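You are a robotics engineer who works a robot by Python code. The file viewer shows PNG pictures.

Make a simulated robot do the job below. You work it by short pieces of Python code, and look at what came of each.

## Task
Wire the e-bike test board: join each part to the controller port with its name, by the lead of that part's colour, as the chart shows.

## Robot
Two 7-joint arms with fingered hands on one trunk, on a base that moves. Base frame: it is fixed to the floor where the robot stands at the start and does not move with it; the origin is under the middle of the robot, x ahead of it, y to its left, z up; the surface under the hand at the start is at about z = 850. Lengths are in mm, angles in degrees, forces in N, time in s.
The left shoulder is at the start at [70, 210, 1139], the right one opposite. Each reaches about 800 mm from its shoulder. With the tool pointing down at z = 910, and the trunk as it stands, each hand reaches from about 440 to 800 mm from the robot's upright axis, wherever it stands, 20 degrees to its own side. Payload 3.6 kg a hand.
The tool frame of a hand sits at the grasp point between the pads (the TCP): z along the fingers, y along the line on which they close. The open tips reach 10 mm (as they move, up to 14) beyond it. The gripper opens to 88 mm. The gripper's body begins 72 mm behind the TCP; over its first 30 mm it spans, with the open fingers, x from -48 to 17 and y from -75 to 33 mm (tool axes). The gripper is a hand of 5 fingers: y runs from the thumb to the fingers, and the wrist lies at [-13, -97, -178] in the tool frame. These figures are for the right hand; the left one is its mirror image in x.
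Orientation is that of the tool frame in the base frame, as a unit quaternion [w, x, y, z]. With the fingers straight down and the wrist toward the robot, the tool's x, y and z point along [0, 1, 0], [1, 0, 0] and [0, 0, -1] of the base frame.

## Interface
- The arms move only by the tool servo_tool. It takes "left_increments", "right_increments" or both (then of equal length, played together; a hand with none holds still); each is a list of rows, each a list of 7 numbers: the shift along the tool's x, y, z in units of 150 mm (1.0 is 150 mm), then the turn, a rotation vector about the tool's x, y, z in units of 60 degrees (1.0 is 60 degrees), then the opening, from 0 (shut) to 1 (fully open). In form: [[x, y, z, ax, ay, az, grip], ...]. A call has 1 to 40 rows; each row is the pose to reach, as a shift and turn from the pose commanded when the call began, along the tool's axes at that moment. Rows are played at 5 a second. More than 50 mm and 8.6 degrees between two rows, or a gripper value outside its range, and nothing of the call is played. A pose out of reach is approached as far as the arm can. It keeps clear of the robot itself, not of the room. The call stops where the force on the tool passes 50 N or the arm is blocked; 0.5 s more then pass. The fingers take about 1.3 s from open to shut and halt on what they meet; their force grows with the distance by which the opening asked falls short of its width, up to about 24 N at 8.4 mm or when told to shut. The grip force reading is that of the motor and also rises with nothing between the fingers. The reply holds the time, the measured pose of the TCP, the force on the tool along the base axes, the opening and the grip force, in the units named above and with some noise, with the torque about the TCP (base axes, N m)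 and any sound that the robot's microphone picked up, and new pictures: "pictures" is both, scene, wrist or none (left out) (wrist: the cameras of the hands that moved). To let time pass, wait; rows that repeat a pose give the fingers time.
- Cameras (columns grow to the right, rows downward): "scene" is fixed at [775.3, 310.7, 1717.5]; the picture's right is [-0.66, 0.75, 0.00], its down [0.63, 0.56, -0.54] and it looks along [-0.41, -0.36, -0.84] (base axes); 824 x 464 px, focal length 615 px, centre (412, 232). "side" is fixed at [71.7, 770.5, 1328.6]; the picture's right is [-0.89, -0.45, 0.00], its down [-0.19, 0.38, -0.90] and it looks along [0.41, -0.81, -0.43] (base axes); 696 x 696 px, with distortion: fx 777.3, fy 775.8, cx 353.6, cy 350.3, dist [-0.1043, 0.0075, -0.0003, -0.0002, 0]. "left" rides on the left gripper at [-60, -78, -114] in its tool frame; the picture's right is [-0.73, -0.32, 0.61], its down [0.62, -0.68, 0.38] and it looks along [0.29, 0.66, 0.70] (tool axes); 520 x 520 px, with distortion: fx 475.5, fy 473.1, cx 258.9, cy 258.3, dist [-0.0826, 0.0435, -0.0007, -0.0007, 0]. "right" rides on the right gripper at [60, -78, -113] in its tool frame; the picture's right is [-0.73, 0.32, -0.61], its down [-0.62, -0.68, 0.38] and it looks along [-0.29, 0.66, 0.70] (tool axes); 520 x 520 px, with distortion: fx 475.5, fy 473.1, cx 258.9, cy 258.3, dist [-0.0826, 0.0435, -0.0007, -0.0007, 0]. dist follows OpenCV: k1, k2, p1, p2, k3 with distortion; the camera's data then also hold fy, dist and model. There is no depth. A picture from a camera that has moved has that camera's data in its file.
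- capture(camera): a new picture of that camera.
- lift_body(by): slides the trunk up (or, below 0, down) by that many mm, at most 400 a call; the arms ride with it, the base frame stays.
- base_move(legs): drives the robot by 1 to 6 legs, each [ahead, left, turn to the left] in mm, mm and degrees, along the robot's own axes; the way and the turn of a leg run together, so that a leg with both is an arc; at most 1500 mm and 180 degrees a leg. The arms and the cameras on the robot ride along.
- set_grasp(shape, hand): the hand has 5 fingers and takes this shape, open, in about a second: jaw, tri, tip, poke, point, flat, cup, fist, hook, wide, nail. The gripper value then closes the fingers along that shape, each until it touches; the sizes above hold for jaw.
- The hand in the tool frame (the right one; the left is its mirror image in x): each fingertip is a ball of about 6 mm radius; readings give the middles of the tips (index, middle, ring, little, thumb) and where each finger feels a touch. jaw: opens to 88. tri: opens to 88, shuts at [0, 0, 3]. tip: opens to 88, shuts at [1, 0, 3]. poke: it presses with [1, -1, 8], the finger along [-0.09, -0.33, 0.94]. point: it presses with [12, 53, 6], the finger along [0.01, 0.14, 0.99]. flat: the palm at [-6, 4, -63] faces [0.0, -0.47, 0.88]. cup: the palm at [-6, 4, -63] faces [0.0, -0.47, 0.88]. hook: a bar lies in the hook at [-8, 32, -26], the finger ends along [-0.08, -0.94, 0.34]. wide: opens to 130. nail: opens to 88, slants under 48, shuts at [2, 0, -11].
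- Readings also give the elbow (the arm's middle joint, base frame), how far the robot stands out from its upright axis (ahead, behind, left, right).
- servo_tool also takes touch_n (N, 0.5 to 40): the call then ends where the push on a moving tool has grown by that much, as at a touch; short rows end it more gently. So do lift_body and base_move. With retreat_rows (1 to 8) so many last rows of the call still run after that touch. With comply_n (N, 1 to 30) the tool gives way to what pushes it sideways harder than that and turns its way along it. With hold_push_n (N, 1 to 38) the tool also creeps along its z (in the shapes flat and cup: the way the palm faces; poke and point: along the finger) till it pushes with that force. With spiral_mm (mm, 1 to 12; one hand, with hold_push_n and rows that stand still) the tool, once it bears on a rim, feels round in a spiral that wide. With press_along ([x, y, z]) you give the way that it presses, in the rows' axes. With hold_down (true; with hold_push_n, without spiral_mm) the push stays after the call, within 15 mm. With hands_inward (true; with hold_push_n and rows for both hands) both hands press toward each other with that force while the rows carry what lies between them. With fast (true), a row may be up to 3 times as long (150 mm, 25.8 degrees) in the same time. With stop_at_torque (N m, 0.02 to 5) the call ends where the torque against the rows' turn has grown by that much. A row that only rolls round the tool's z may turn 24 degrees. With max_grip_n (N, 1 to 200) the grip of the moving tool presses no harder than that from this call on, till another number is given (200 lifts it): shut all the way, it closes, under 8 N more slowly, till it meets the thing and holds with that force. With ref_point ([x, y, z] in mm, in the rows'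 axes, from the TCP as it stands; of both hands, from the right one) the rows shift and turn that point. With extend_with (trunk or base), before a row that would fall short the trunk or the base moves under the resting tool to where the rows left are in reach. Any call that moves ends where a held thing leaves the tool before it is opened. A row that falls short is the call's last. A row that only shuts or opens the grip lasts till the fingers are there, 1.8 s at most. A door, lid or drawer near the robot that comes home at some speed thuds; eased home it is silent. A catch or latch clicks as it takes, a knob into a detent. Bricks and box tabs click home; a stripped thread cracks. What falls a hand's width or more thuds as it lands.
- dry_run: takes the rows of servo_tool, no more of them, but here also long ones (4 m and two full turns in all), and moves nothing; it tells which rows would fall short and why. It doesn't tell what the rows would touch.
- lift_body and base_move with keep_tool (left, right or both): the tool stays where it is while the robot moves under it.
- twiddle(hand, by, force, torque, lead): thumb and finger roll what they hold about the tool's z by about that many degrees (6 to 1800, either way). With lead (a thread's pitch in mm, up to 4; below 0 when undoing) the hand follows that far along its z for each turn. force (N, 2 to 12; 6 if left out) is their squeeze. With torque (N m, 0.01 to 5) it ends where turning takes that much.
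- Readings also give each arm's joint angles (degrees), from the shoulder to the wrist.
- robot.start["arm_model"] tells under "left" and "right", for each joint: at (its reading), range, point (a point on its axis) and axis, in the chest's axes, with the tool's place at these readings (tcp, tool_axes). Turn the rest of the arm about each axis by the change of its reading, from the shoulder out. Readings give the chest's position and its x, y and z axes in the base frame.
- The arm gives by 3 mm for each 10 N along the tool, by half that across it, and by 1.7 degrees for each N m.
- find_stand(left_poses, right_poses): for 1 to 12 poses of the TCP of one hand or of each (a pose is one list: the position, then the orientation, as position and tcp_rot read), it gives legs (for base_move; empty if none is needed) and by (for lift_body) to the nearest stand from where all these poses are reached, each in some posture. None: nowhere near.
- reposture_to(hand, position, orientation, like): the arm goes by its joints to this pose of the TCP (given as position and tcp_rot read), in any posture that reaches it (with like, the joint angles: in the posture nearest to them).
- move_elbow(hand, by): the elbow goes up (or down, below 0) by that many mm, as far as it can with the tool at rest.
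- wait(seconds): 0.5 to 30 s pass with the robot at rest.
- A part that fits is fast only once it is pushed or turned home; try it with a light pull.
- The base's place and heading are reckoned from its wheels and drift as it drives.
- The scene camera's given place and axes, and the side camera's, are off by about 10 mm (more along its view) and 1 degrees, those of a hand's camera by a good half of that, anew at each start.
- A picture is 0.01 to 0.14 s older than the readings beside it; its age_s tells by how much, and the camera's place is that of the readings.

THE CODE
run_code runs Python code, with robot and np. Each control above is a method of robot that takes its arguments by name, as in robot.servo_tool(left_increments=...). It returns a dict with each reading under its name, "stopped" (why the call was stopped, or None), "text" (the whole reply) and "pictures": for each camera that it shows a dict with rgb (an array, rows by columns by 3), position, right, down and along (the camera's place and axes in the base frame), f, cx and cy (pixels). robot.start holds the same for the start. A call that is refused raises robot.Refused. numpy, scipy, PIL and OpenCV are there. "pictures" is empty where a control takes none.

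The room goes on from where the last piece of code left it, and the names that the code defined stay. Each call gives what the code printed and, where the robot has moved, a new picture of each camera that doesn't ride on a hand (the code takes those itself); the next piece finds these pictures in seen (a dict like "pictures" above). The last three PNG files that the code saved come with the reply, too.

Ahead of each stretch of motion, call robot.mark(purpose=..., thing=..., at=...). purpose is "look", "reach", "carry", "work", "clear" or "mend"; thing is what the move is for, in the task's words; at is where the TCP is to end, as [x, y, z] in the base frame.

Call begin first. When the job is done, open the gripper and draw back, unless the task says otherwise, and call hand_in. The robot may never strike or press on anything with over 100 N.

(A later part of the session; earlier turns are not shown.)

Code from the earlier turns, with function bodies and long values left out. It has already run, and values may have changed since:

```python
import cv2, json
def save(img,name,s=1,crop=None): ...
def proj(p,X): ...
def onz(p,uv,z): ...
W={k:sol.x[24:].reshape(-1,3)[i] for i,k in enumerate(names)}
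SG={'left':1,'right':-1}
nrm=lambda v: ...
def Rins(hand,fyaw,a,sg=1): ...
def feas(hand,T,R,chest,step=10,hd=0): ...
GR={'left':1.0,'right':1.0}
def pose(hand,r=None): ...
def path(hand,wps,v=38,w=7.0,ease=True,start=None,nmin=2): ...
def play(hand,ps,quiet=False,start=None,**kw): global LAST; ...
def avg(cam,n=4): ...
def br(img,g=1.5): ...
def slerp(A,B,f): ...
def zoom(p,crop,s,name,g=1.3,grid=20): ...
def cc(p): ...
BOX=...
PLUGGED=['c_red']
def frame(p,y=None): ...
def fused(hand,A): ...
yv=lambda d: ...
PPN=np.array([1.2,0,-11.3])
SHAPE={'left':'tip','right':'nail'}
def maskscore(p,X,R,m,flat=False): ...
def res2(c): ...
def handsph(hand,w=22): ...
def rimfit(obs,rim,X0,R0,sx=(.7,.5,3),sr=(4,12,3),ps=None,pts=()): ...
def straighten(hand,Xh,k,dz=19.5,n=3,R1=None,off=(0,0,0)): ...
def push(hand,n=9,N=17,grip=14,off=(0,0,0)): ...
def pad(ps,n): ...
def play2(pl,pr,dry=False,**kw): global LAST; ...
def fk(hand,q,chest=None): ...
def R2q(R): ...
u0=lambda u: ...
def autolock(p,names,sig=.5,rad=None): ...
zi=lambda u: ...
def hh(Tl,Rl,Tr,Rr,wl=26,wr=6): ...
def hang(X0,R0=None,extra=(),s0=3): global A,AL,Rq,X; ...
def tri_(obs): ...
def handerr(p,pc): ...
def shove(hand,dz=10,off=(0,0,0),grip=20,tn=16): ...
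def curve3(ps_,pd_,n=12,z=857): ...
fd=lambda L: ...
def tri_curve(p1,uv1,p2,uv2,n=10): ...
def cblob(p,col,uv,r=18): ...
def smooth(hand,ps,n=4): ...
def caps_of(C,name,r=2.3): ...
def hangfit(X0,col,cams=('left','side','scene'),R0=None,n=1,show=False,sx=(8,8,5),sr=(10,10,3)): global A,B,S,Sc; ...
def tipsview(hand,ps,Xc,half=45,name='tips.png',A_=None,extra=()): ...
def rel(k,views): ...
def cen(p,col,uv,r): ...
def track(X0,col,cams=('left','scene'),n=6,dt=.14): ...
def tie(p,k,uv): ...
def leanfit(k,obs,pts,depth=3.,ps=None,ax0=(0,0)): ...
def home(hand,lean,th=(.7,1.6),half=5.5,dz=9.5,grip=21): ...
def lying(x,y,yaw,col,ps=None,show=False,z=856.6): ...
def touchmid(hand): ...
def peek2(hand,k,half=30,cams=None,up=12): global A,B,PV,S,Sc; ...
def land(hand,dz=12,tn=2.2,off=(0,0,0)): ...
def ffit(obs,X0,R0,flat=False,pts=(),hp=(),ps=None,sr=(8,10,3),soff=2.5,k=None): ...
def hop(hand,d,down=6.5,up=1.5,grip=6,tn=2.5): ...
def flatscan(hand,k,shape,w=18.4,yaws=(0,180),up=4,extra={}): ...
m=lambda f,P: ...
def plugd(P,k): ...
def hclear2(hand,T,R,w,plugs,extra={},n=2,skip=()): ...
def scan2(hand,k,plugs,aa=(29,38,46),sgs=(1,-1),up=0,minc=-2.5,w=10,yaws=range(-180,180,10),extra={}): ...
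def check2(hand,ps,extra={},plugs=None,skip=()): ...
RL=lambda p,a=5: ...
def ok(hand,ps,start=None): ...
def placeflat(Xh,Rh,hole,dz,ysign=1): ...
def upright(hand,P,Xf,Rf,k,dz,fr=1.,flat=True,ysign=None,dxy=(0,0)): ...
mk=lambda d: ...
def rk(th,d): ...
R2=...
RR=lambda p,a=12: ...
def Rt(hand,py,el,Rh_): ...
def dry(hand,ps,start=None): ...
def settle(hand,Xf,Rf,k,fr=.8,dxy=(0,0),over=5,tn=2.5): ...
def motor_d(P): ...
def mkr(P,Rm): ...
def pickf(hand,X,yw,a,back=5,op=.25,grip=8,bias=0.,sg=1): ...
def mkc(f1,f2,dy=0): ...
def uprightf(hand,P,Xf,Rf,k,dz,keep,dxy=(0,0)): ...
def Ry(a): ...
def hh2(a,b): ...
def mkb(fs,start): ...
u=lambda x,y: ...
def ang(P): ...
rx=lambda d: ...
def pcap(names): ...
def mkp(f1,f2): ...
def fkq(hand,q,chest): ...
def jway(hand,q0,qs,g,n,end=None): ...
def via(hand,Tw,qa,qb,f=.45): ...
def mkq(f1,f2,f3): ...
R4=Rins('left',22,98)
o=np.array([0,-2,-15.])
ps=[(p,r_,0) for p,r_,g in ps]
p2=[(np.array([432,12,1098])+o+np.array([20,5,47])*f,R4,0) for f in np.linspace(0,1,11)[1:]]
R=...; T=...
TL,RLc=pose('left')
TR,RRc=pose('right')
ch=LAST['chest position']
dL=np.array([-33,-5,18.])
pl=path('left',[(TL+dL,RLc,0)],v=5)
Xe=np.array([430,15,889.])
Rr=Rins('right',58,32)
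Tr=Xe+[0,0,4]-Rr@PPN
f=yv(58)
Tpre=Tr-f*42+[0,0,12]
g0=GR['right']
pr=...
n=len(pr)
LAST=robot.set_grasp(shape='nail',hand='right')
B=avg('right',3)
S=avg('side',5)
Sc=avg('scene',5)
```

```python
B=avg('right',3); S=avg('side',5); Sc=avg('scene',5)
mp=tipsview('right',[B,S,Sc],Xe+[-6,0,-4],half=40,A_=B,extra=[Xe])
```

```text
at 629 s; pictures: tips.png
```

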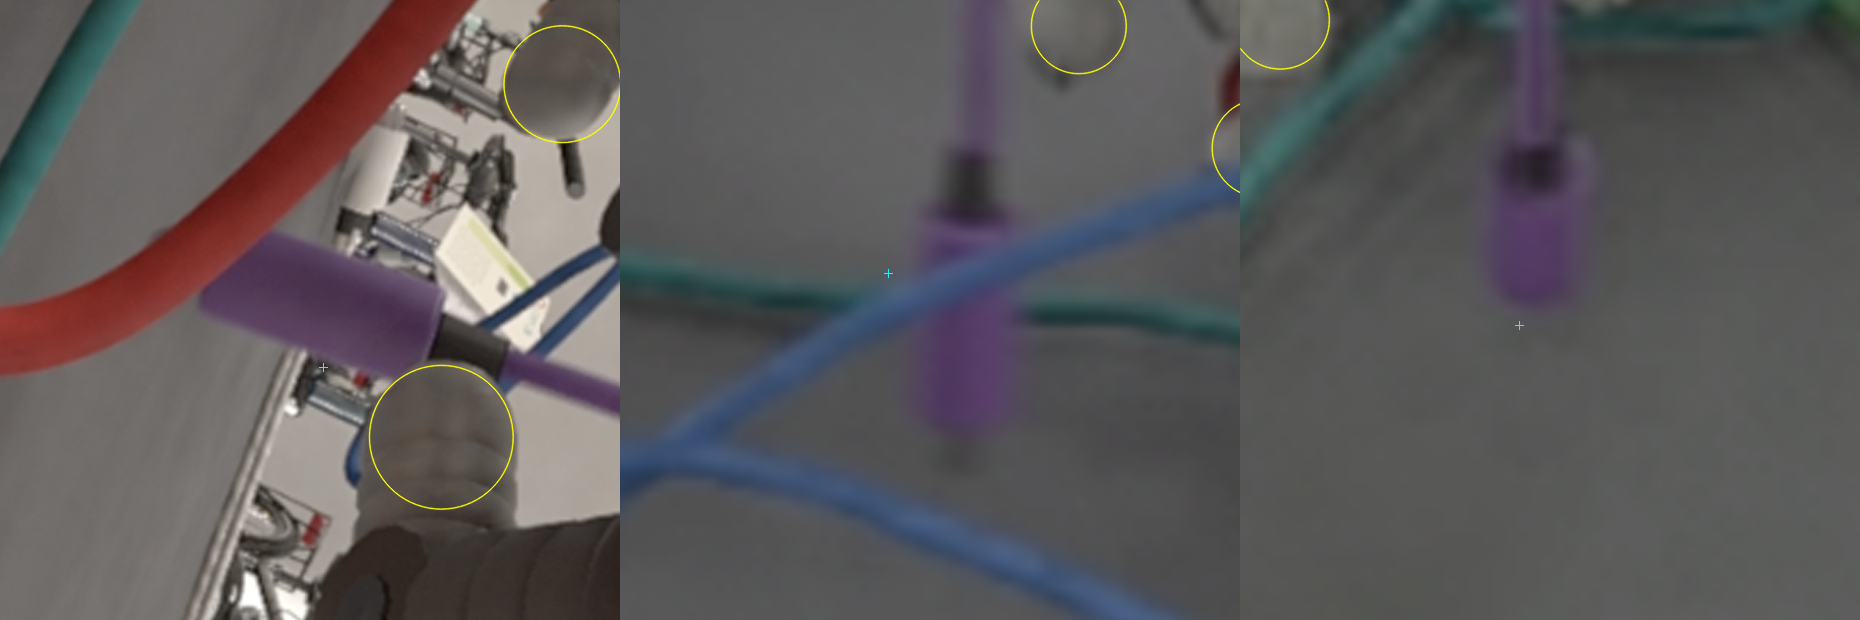

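```python
X0=tri_([(S,mp[1](968,325)),(Sc,mp[2](1538,215)),(B,mp[0](325,300))]); print(X0)
def pcen(p,X,rad=24,col='purple'):
    q=cc(p); c=proj(q,X); k=p['f']/np.linalg.norm(X-q['position']); r_=int(rad*k); im=p['rgb'].astype(float)
    x0,y0=int(c[0])-r_,int(c[1])-r_; w=im[y0:y0+2*r_+1,x0:x0+2*r_+1]
    mk_=np.clip(np.minimum(w[...,0],w[...,2])-w[...,1]-8,0,12)/12
    ks=max(1,int(7.5*k))|1; mk_=cv2.morphologyEx(mk_.astype(np.float32),cv2.MORPH_OPEN,cv2.getStructuringElement(cv2.MORPH_ELLIPSE,(ks,ks)))
    yy,xx=np.mgrid[:mk_.shape[0],:mk_.shape[1]]; return np.array([x0+(xx*mk_).sum()/mk_.sum(),y0+(yy*mk_).sum()/mk_.sum()])
import time
rec=[]
for i in range(24):
    r1=robot.capture(camera='scene'); p=r1['pictures']['scene']; p['cam']='scene'
    rec.append(np.r_[r1['time'] if 'time' in r1 else 0,onz(cc(p),pcen(p,X0),X0[2])[:2]])
print(np.array(rec).round(1).tolist())
```

```text
[419.26   8.27 885.62]
[[0.0, 417.2, 14.1], [0.0, 416.6, 13.7], [0.0, 416.9, 13.2], [0.0, 417.6, 11.7], [0.0, 417.3, 11.5], [0.0, 418.3, 10.3], [0.0, 418.7, 10.5], [0.0, 419.5, 9.1], [0.0, 420.2, 9.4], [0.0, 420.7, 8.5], [0.0, 420.8, 8.5], [0.0, 422.3, 7.9], [0.0, 423.5, 7.7], [0.0, 423.8, 8.3], [0.0, 424.0, 8.3], [0.0, 424.7, 8.5], [0.0, 425.2, 8.6], [0.0, 425.9, 9.7], [0.0, 426.2, 10.7], [0.0, 426.1, 10.9], [0.0, 426.3, 10.9], [0.0, 425.7, 12.3], [0.0, 424.9, 12.3], [0.0, 424.4, 13.8]]
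at 633 s; pictures: none, as the robot has not moved
```

```python
T,R=pose('left')
play('left',[(T+[1.5,0,-z],R,0) for z in(4,8,11,12.5,13)])
B=avg('right',3); S=avg('side',5); Sc=avg('scene',5)
mp=tipsview('right',[B,S,Sc],X0+[2,2,-11],half=40,A_=B,extra=[X0])
```

```text
t 637.8 left pos [405.9, 4.8, 1101.9] F [-0.1, -0.1, -0.6] M [0.01, -0.03, 0.05] w 0.0 gf 6.1 q [71.7, 40.2, -89.5, 117.0, 73.4, -48.5, 11.5] chest 1384.0 stopped None
   > left joints allow a turn about the tool's z of: [120.0, -180.0]
at 638 s; pictures: scene, side, tips.png
```

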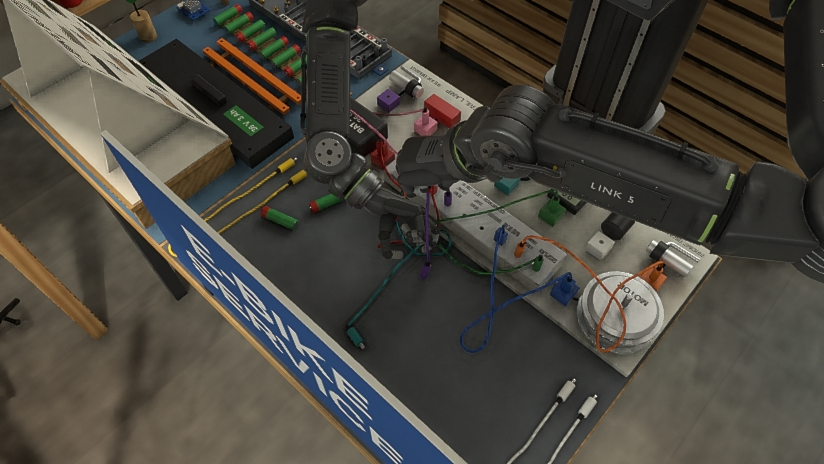

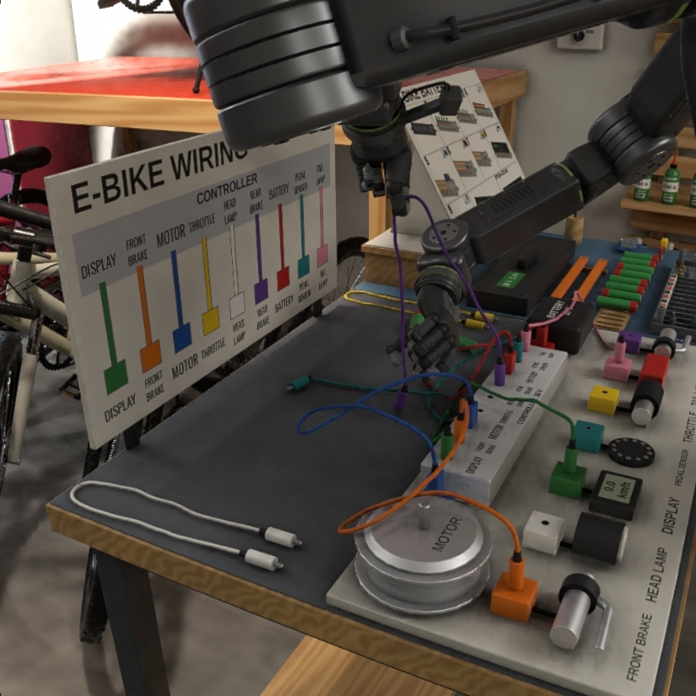

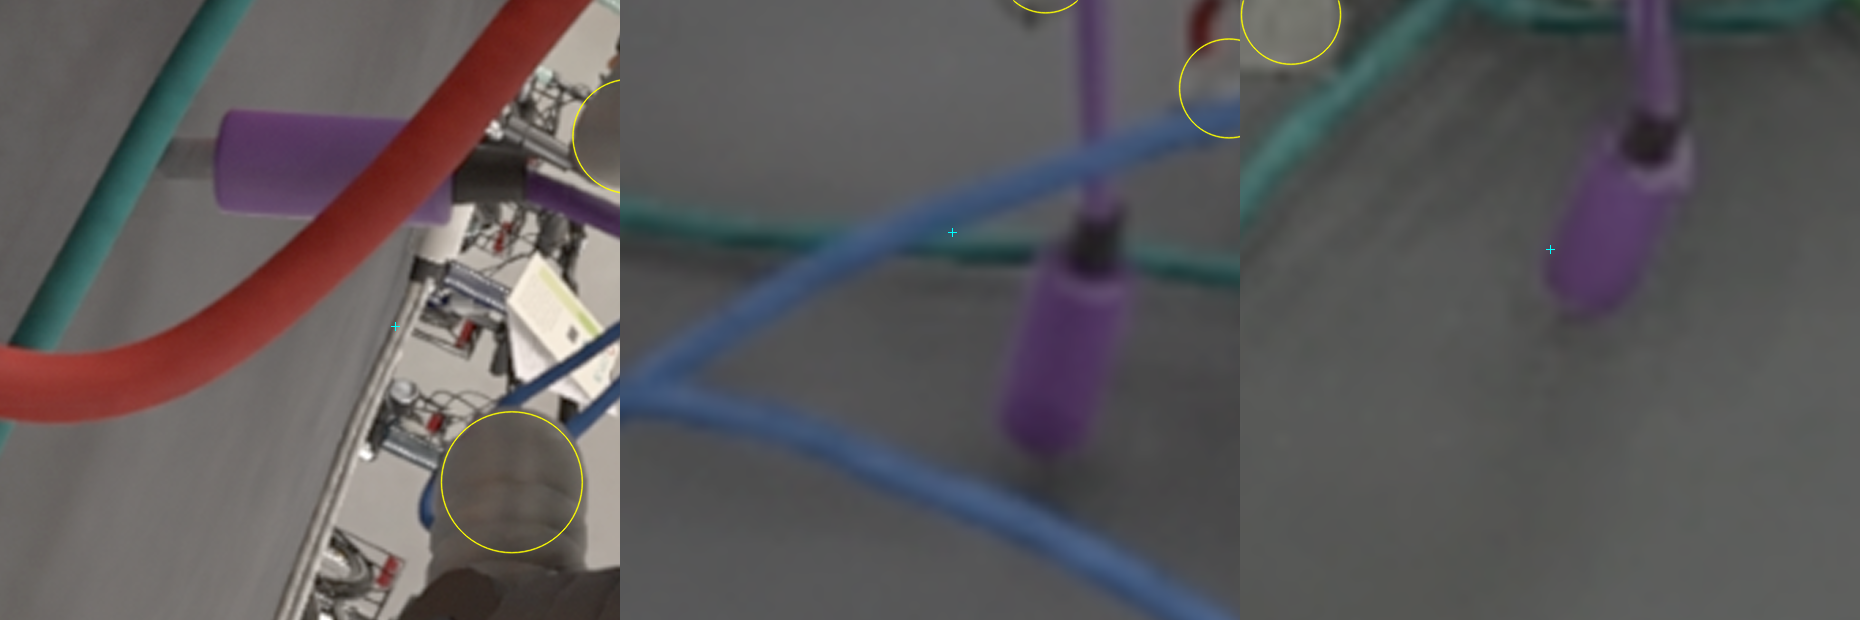

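```python
B=avg('right',3); S=avg('side',5); Sc=avg('scene',5)
mp=tipsview('right',[B,S,Sc],np.array([410,10,874.]),half=40,A_=B,extra=[X0])
```

```text
at 641 s; pictures: tips.png
```

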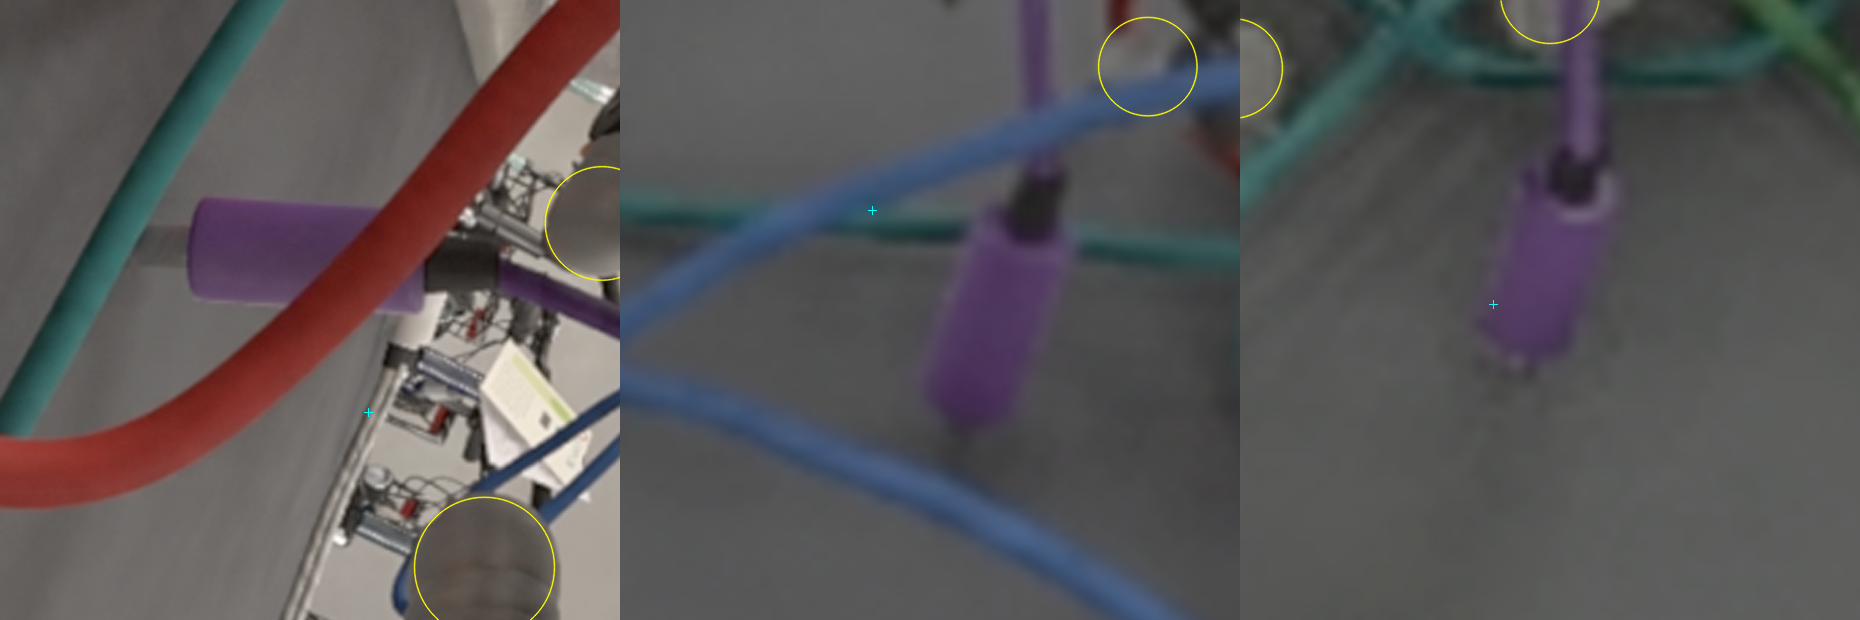

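```python
X0=np.array([408,8,873.]); R0=frame(nrm(np.array([.25,-.1,-1.])),np.array([0,1.,0]))
obs=[(B,'b',[mp[0](*p) for p in [(205,199),(280,203),(370,208),(200,299),(280,304),(415,314),(188,255)]]),
     (B,'p',[mp[0](*p) for p in [(155,226),(180,226),(145,266),(180,268)]]),
     (S,'b',[mp[1](*p) for p in [(975,228),(950,300),(926,375),(1073,245),(1045,330),(1018,410),(970,428)]]),
     (Sc,'b',[mp[2](*p) for p in [(1520,180),(1500,250),(1483,320),(1617,200),(1597,270),(1575,345),(1520,367)]])]
Xf,Rf,off=ffit(obs,X0,R0,False,[(S,mp[1](1042,180),-23.,.7)],(),[B,S,Sc],sr=(15,15,3),soff=3); print(Xf,Rf[:,2],Xf+24*Rf[:,2])
p=Rf[:,2]; ch=LAST['chest position']; RCc=caps_of(np.array(R2),'R')
def Rhold(hand,p,hd,a):
    f=nrm(yv(hd)-p*(p@yv(hd))); a=np.radians(a); z=p*np.sin(a)+f*np.cos(a); x=(p*np.cos(a)-f*np.sin(a))*(-SG[hand]); return np.c_[x,np.cross(z,x),z]
for hd in(40,58,75,90,105):
  for a in(28,33):
    Rg=Rhold('right',p,hd,a); Tg=Xf-4*p-Rg@PPN
    print(hd,a,round(feas('right',Tg,Rg,ch,15)[0]),round(np.degrees(np.arcsin(-Rg[2,2]))),hclear2('right',Tg,Rg,26,PLUGGED,{},2),hclear2('right',Tg,Rg,26,[],RCc,1,list(BOX)+['cell1','cell2']))
```

```text
ffit [-4.7 -4.1 -1.6 -6.  -1.9 -0.  -0.1 -4.9 -0.6] res [ 0.3 -0.4 -0.1  0.1 -0.6 -0.1 -0.3 -2.2 -1.1 -0.7 -1.  -0.2 -0.2 -0.7 -0.4 -0.1  0.3 -1.2  0.1 -0.1 -0.7 -0.5 -0.2  0.1  0.6  0.6 -0.4] axis [ 0.27  0.01 -0.96]
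[403.33   3.92 871.4 ] [ 0.27  0.01 -0.96] [409.9    4.11 848.32]
40 28 -9 15 [(-1.4, 'in_c_pink', 71), (-0.7, 'mat', 75)] [(-31.1, 'R6', 68)]
40 33 2 20 [(6.2, 'in_c_pink', 71), (10.1, 'mat', 75)] [(-22.4, 'R6', 68)]
58 28 5 19 [(10.6, 'mat', 3), (21.5, 'board', 11)] [(-13.8, 'R7', 63)]
58 33 16 24 [(10.8, 'mat', 3), (24.1, 'board', 11)] [(-7.2, 'R7', 63)]
75 28 17 23 [(9.8, 'mat', 3), (27.9, 'board', 7)] [(-3.8, 'R8', 62)]
75 33 29 27 [(10.0, 'mat', 3), (28.1, 'board', 7)] [(2.3, 'R8', 62)]
90 28 21 26 [(9.6, 'mat', 3), (31.0, 'board', 7)] [(7.3, 'R8', 61)]
90 33 26 31 [(9.9, 'mat', 3), (30.9, 'board', 7)] [(11.7, 'R8', 61)]
105 28 9 30 [(10.0, 'mat', 3), (36.2, 'board', 7)] [(15.1, 'R9', 61)]
105 33 15 35 [(10.3, 'mat', 3), (36.1, 'board', 7)] [(19.1, 'R8', 60)]
at 641 s; pictures: fit.png
```

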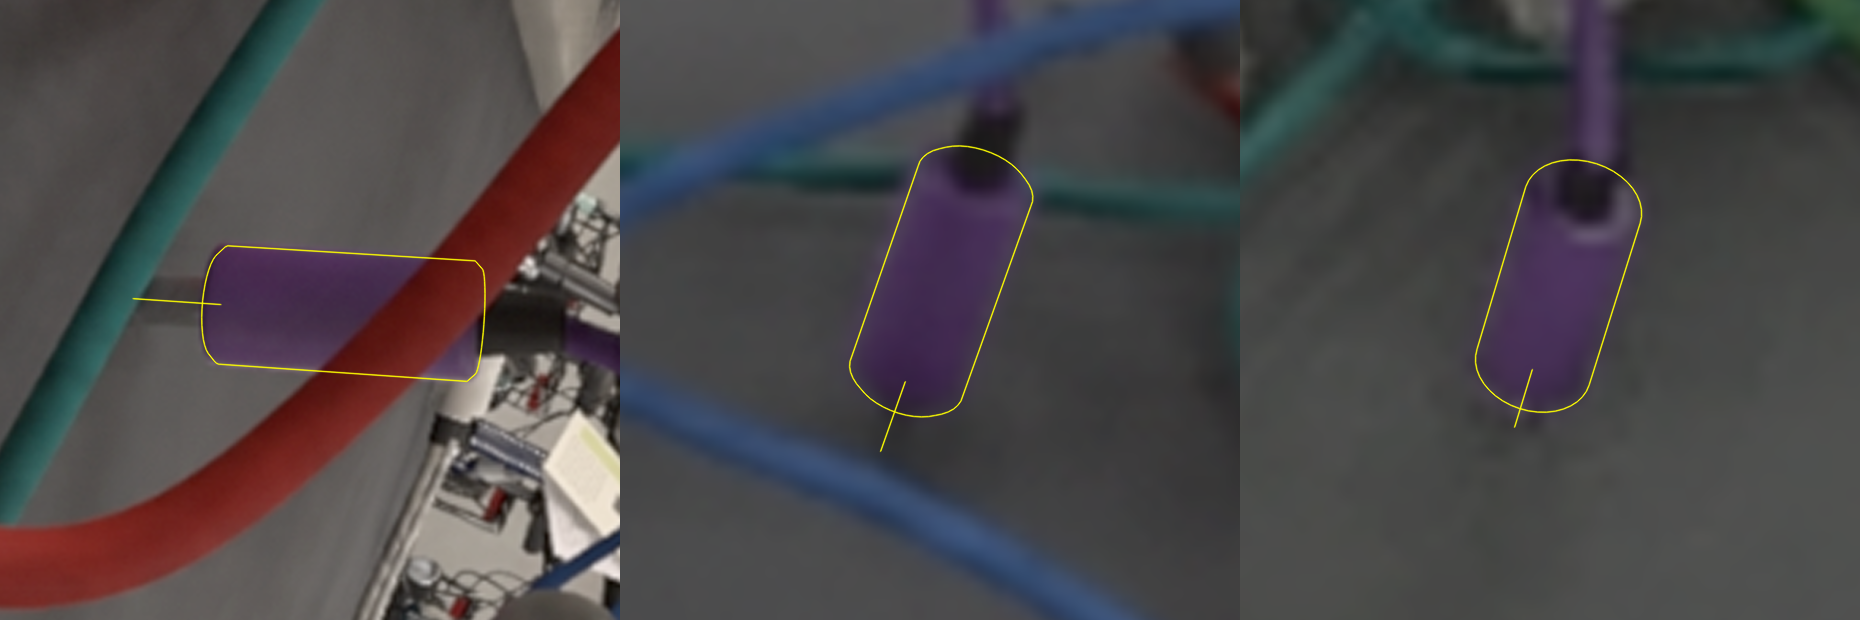

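```python
Xp=np.array([403.2,5.3,873.]); p=nrm(Rf[:,2]); ph=nrm(p*.6+np.array([0,0,-.4]))
Rg=Rhold('right',ph,76,31); Pn=np.array([2.3,-2.0,-11.0]); Tg=Xp-4.5*p-Rg@Pn; st=fused('right',B)
ps=smooth('right',path('right',[(Tg-Rg[:,2]*24,Rg,.3),(Tg,Rg,.27)],v=9,w=4,start=st),2)
if ok('right',ps,st):
    play('right',ps,start=st)
    B=avg('right',3); S=avg('side',5); Sc=avg('scene',5)
    mp=tipsview('right',[B,S,Sc],Xp,half=40,A_=B,extra=[Xp-4.5*p])
```

```text
right hand would fall short: row 4, 5, 6, 7, 8, 9, 10, 11 (row 4: joint 7 at its end (1 is at the shoulder); short by 4.0 mm and 4.0 degrees; another posture of the arm reaches the last pose; with extend_with the robot looks for a place from which the rows are in reach)
at 643 s; pictures: scene, side
```

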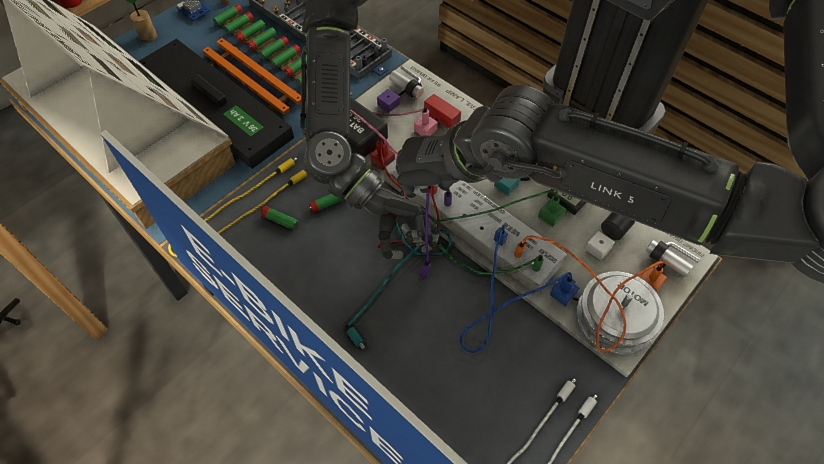

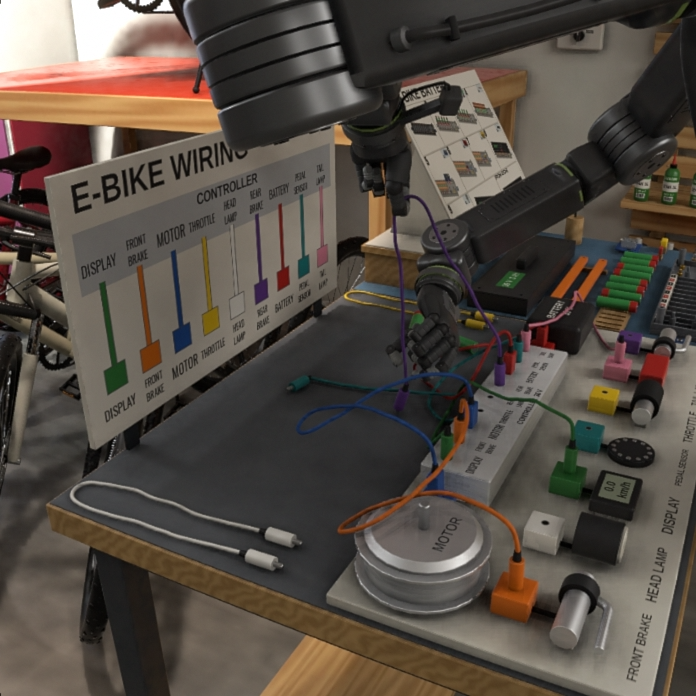

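```python
for hd in(55,62,70,78):
  for wgt in(0,.3):
    for a in(30,36):
        ph=nrm(p*wgt+np.array([0,0,-(1-wgt)])); Rg=Rhold('right',ph,hd,a); Tg=Xp-4.5*p-Rg@Pn
        ps=smooth('right',path('right',[(Tg-Rg[:,2]*24,Rg,.3),(Tg,Rg,.27)],v=9,w=4,start=st),2)
        print(hd,wgt,a,'in-hand',round(np.degrees(np.arcsin(Rg[:,2]@p))),hclear2('right',Tg,Rg,26,PLUGGED,{},1),hclear2('right',Tg,Rg,26,[],RCc,1,list(BOX)+['cell1','cell2']),dry('right',ps,st)[:110])
```

```text
55 0 30 in-hand 39 [(18.9, 'mat', 75)] [(-1.5, 'R7', 63)] every row is in reach
55 0 36 in-hand 44 [(20.5, 'mat', 0)] [(7.9, 'R7', 63)] every row is in reach
55 0.3 30 in-hand 36 [(18.2, 'mat', 75)] [(-4.4, 'R7', 63)] right hand would fall short: row 5, 6, 7, 8 (row 5: joint 7 at its end (1 is at the shoulder); short by 8.0 mm
55 0.3 36 in-hand 42 [(19.1, 'mat', 0)] [(5.2, 'R7', 63)] every row is in reach
62 0 30 in-hand 37 [(18.9, 'mat', 75)] [(2.7, 'R7', 62)] right hand would fall short: row 5, 6, 7, 8 (row 5: joint 7 at its end (1 is at the shoulder); short by 8.0 mm
62 0 36 in-hand 42 [(20.5, 'mat', 0)] [(10.7, 'R7', 62)] every row is in reach
62 0.3 30 in-hand 35 [(19.0, 'mat', 3)] [(0.0, 'R7', 63)] right hand would fall short: row 3, 4, 5, 6, 7, 8 (row 3: joint 7 at its end (1 is at the shoulder); short by 
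62 0.3 36 in-hand 41 [(19.0, 'mat', 0)] [(8.7, 'R7', 63)] every row is in reach
70 0 30 in-hand 35 [(18.9, 'mat', 75)] [(4.5, 'R8', 62)] right hand would fall short: row 4, 5, 6, 7, 8, 9 (row 4: joint 7 at its end (1 is at the shoulder); short by 
70 0 36 in-hand 40 [(20.5, 'mat', 0)] [(12.8, 'R8', 62)] every row is in reach
70 0.3 30 in-hand 34 [(18.8, 'mat', 3)] [(2.6, 'R8', 62)] right hand would fall short: row 4, 5, 6, 7, 8, 9 (row 4: joint 7 at its end (1 is at the shoulder); short by 
70 0.3 36 in-hand 39 [(18.8, 'mat', 0)] [(10.8, 'R8', 62)] right hand would fall short: row 7, 8, 9 (row 7: joint 7 at its end (1 is at the shoulder); short by 8.0 mm an
78 0 30 in-hand 32 [(18.9, 'mat', 75)] [(8.1, 'R8', 62)] right hand would fall short: row 5, 6, 7, 8, 9, 10, 11 (row 5: joint 6, 7 at its end (1 is at the shoulder); s
78 0 36 in-hand 38 [(20.5, 'mat', 0)] [(16.2, 'R8', 62)] right hand would fall short: row 7, 8, 9, 10, 11 (row 7: joint 6, 7 at its end (1 is at the shoulder); short b
78 0.3 30 in-hand 32 [(18.7, 'mat', 3)] [(6.6, 'R8', 62)] right hand would fall short: row 4, 5, 6, 7, 8, 9, 10, 11 (row 4: joint 7 at its end (1 is at the shoulder); s
78 0.3 36 in-hand 38 [(18.8, 'mat', 0)] [(14.6, 'R8', 62)] right hand would fall short: row 6, 7, 8, 9, 10, 11 (row 6: joint 6, 7 at its end (1 is at the shoulder); shor
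at 645 s; pictures: scene, side
```

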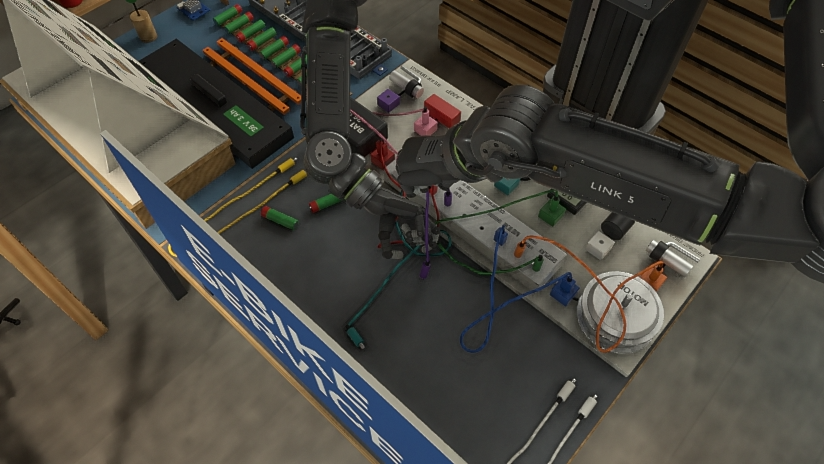

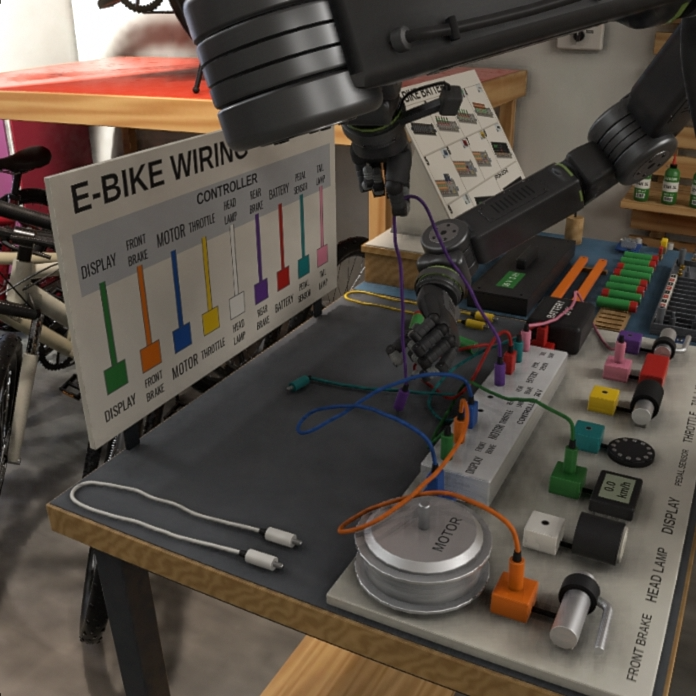

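```python
Rg=Rins('right',59,33); Tg=Xp-6*p-Rg@Pn
ps=smooth('right',path('right',[(Tg-Rg[:,2]*24,Rg,.3),(Tg,Rg,.27)],v=9,w=4,start=st),2)
if ok('right',ps,st):
    play('right',ps,start=st); print(LAST['right_fingertips'])
    B=avg('right',3); S=avg('side',5); Sc=avg('scene',5)
    mp=tipsview('right',[B,S,Sc],Xp,half=40,A_=B,extra=[Xp-6*p])
```

```text
every row is in reach
t 649.4 right pos [406.3, 16.3, 874.0] F [0.2, -0.1, -0.3] M [0.03, 0.0, -0.01] w 24.2 gf 0.1 q [25.7, 23.4, -61.6, 67.0, 112.9, -54.0, -172.8] chest 1384.0 stopped None
   > right joints allow a turn about the tool's z of: [180.0, -220.0]
[[2.2, 17.7, -10.0], [-7.2, -3.3, -39.6], [-20.7, -5.5, -45.7], [-31.9, -7.1, -52.1], [1.6, -18.6, -11.4]]
at 650 s; pictures: scene, side, tips.png
```

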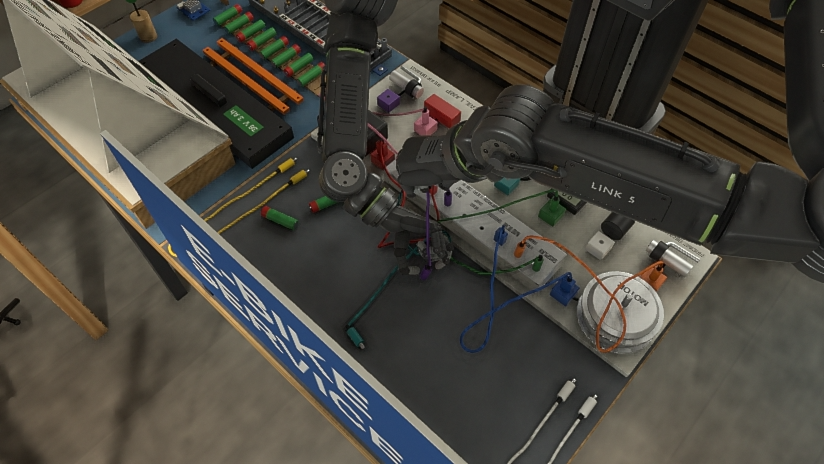

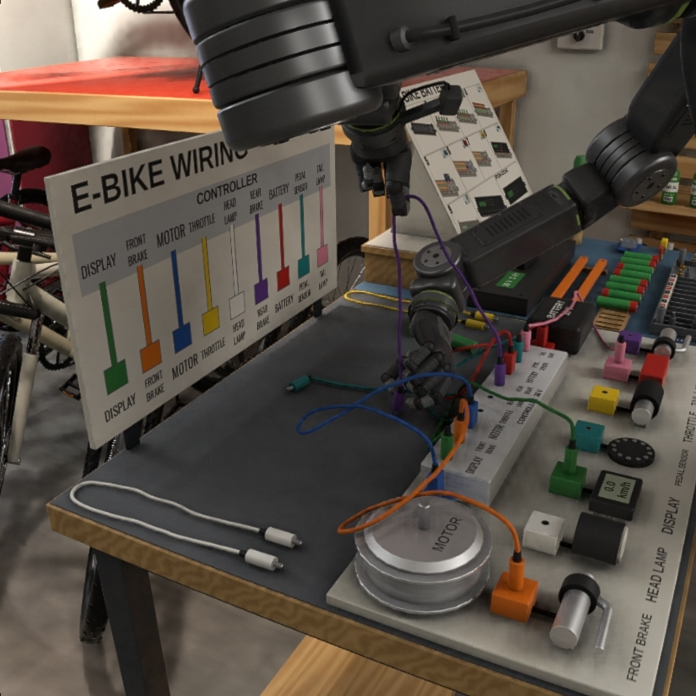

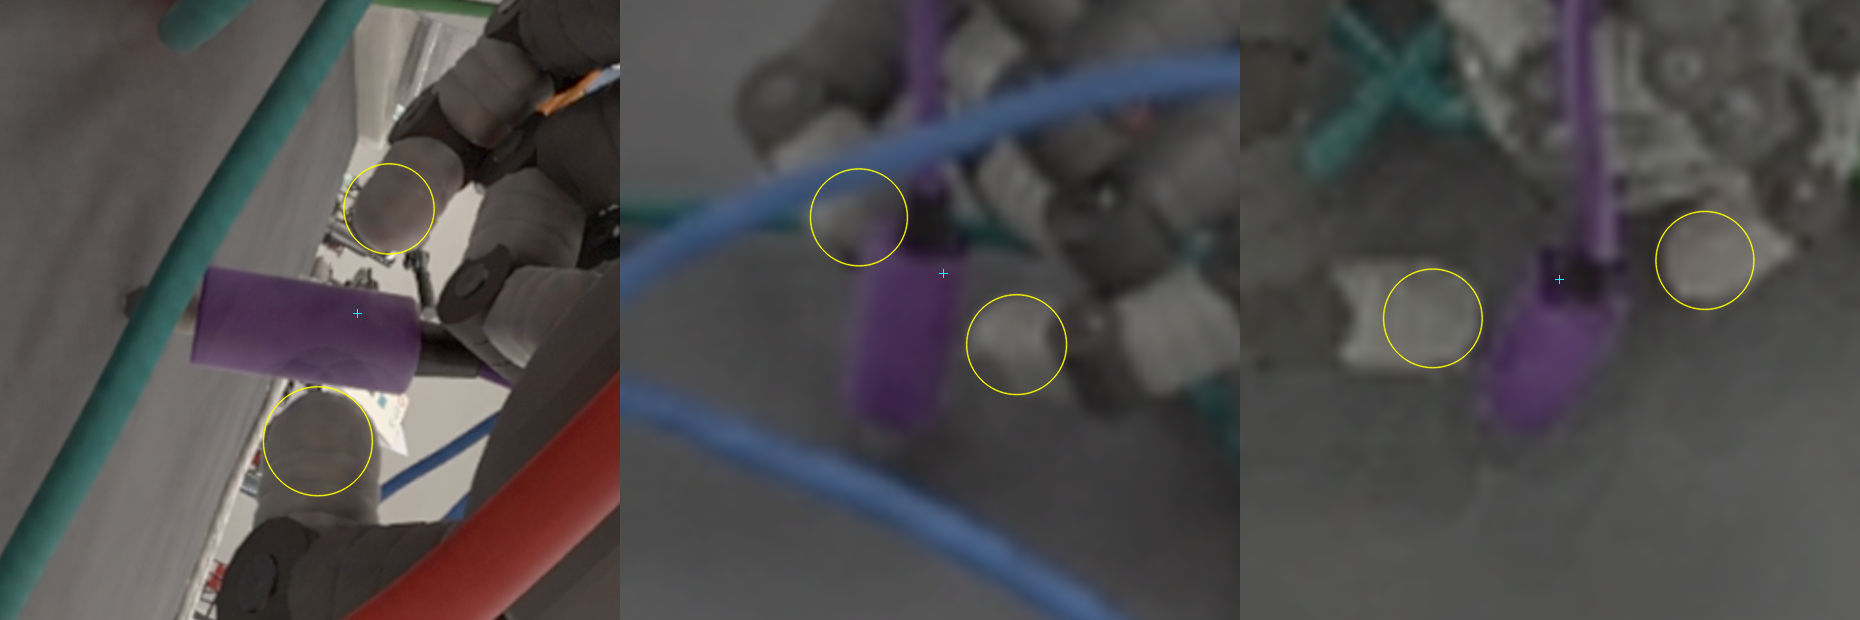

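```python
R0=frame(nrm(np.array([.2,-.2,-1.])),np.array([0,1.,0]))
obs=[(B,'b',[mp[0](*p_) for p_ in [(210,268),(300,280),(408,297),(195,362),(260,371),(400,393),(199,315),(420,335)]]),
     (S,'b',[mp[1](*p_) for p_ in [(862,260),(850,330),(843,395),(968,260),(957,330),(944,405),(892,436)]]),
     (Sc,'b',[mp[2](*p_) for p_ in [(1530,280),(1503,330),(1480,390),(1622,315),(1595,365),(1560,418),(1515,440)]])]
Xf,Rf,off=ffit(obs,Xp+[0,4,0],R0,False,[(S,mp[1](928,195),-23.,.8),(Sc,mp[2](1600,255),-23.,.8)],(),[B,S,Sc],sr=(15,15,3),soff=2); print(Xf,Rf[:,2],Xf+24*Rf[:,2])
T,R=fused('right',B); print('axis point in tool',R.T@(Xf-5*Rf[:,2]-T),'dir',R.T@Rf[:,2])
```

```text
ffit [ 2.3 -1.3 -1.4 -1.   0.3 -0.  -0.4 -6.1 -1.3] res [-0.7 -0.2  0.   0.3 -0.8 -0.1  0.1 -0.2  0.5  0.6 -0.2  0.2  0.5  0.5 -0.3 -0.3 -0.5 -0.8 -0.7 -0.3 -0.8  1.4 -0.2 -0.3  0.4 -0.4] axis [ 0.19 -0.18 -0.97]
[405.54   7.97 871.59] [ 0.19 -0.18 -0.97] [410.07   3.74 848.4 ]
axis point in tool [ 2.18 -1.98 -6.91] dir [ 0.85 -0.25  0.47]
at 650 s; pictures: fit.png
```

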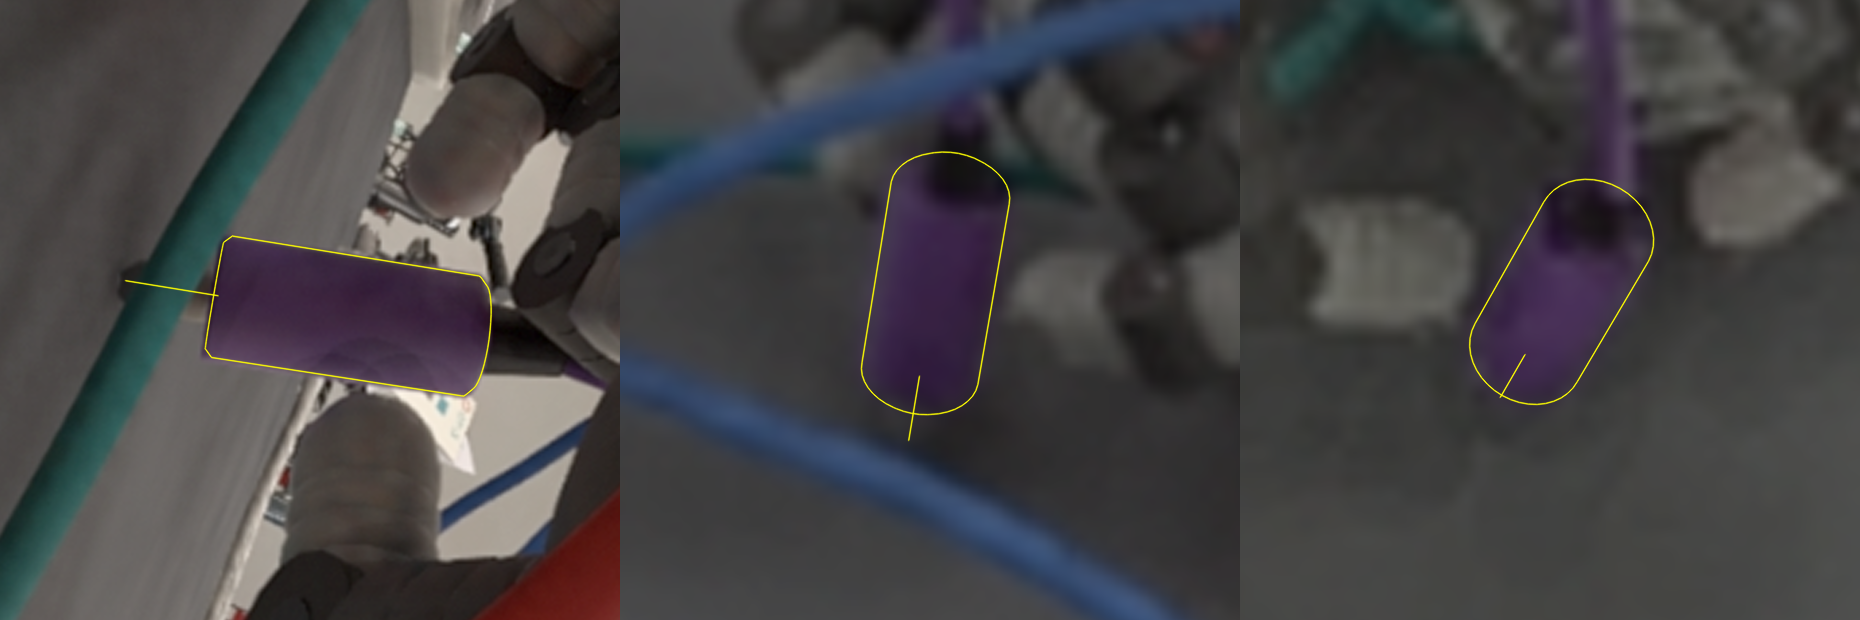

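```python
T,R=pose('right'); nn=R@np.array([-.48,0,.88]); nn=nrm(nn*[1,1,0])
ps=[(T,R,.185),(T+nn*1.5,R,.18),(T+nn*3.2+[0,0,-.5],R,.18),(T+nn*3.2+[0,0,-.5],R,0)]
if ok('right',ps):
    play('right',ps,max_grip_n=6); print(LAST['right_fingertips'])
    B=avg('right',3); S=avg('side',5); Sc=avg('scene',5)
    mp=tipsview('right',[B,S,Sc],Xf,half=40,A_=B)
```

```text
every row is in reach
t 654.5 right pos [409.3, 17.7, 874.3] F [0.2, 0.3, 0.8] M [0.0, 0.01, 0.03] w 8.0 gf 6.6 q [26.0, 22.7, -61.6, 66.1, 112.8, -54.1, -172.9] chest 1384.0 stopped None
   > right_touch: [[1.2, 4.2, -8.7], -, -, -, [2.4, -7.8, -9.1]]
   > right joints allow a turn about the tool's z of: [170.0, -220.0]
[[3.1, 8.3, -11.1], [-6.5, -3.4, -45.1], [-21.3, -6.6, -51.4], [-30.0, -6.5, -55.3], [1.9, -12.8, -12.3]]
at 655 s; pictures: scene, side, tips.png
```

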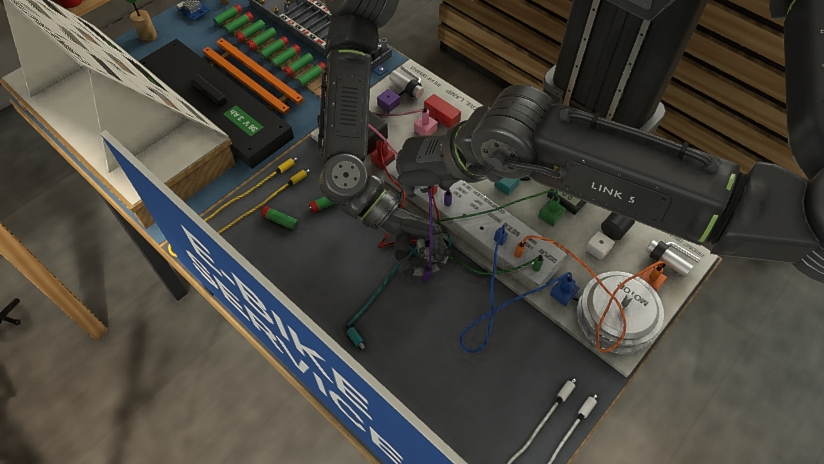

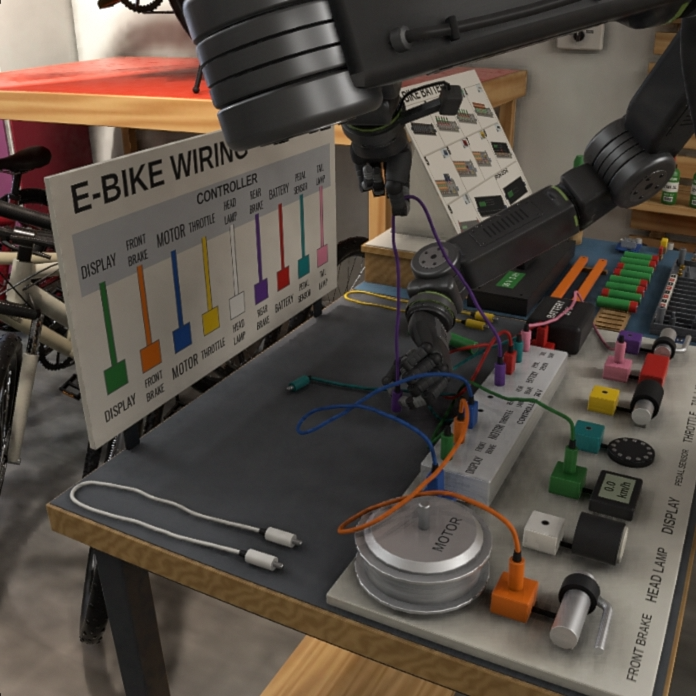

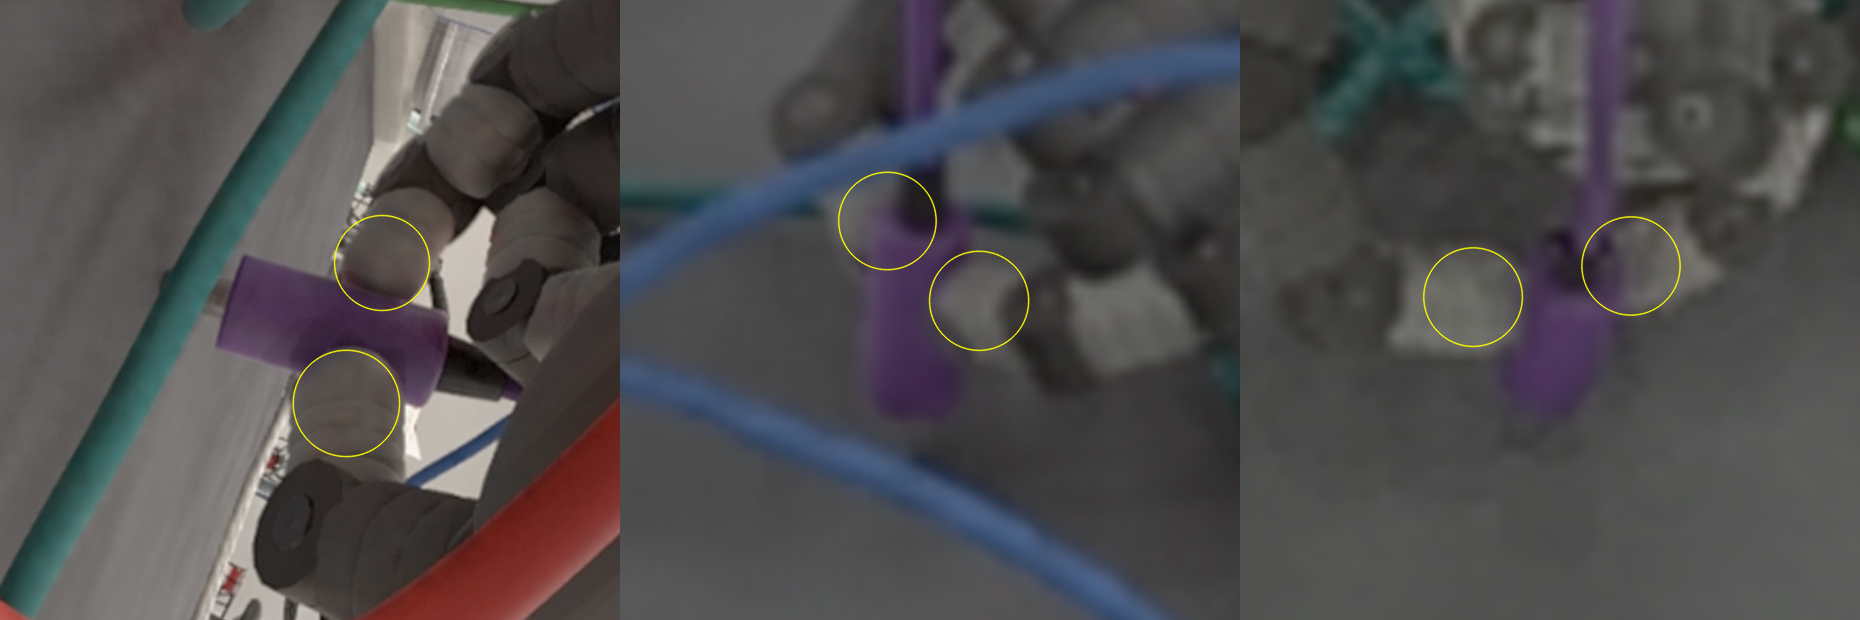

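```python
T,R=fused('right',B); Xh=np.array(LAST['right_fingertips'])[[0,4]].mean(0)+R.T@np.array([0,0,-6.]); Rh=R.T@frame(np.array([0,0,-1.]),R[:,1])
TR,RRc=pose('right'); TL,RLc=pose('left'); Rm=Rins('right',35,33)
pr=smooth('right',path('right',[(TR+[3,-4,55],RRc,0),((412,-110,990),slerp(RRc,Rm,.5),0),((345,-215,1035),Rm,0)],v=22,w=5),2)
pl=smooth('left',path('left',[(TL+[2,-3,4],RLc,0),((408,-35,1080),RLc,0)],v=3.6,w=5),2)[:len(pr)]
pl=pad(pl,len(pr)); Te=pl[-1][0]
pl+=[(Te,RLc,.45),(Te,RLc,.8),(Te+[0,0,4],RLc,.85),(Te+[0,2,25],RLc,.85),(Te+[0,8,52],RLc,.85),(Te+[0,25,70],RLc,.8)]
play2(pl,pr,dry=True); print([int(hh2(a,b)) for a,b in zip(pl,pad(pr,len(pl)))]); check2('right',pr,extra={'leg1':(W['c_purple']+[0,0,38],np.array([405,-15,1105.]),2.2)})
print([int(np.linalg.norm(a[0]+[0,0,15]-b[0]-[0,0,28])) for a,b in zip(pl,pr)])
```

```text
24 ['every row is in reach', 'left fingertips at the last pose, as now bent (base frame): [[407.0, -13.0, 1160.0], [420.0, -2.0, 1197.0], [433.0, 5.0, 1201.0], [442.0, 10.0, 1204.0], [406.0, -5.0, 1160.0]]', 'right fingertips at the last pose, as now bent (base frame): [[333.0, -214.0, 1038.0], [317.0, -237.0, 1068.0], [321.0, -238.0, 1083.0], [322.0, -237.0, 1094.0], [344.0, -231.0, 1040.0]]']
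[127, 115, 99, 87, 84, 84, 80, 76, 73, 72, 76, 84, 95, 108, 122, 136, 145, 148, 148, 148, 149, 155, 167, 187]
right 18 margin [23, 38, 43, 44, 45, 45, 45, 45, 44, 44, 41, 38, 35, 32, 29, 28, 27, 26]
  clear [((16.9, 'leg1', 48), 4), ((18.4, 'leg1', 48), 5), ((23.6, 'leg1', 64), 3), ((26.6, 'mat', 0), 0)]
[210, 196, 177, 159, 146, 137, 130, 125, 123, 125, 129, 135, 144, 155, 168, 181, 190, 193]
at 657 s; pictures: scene, side
```

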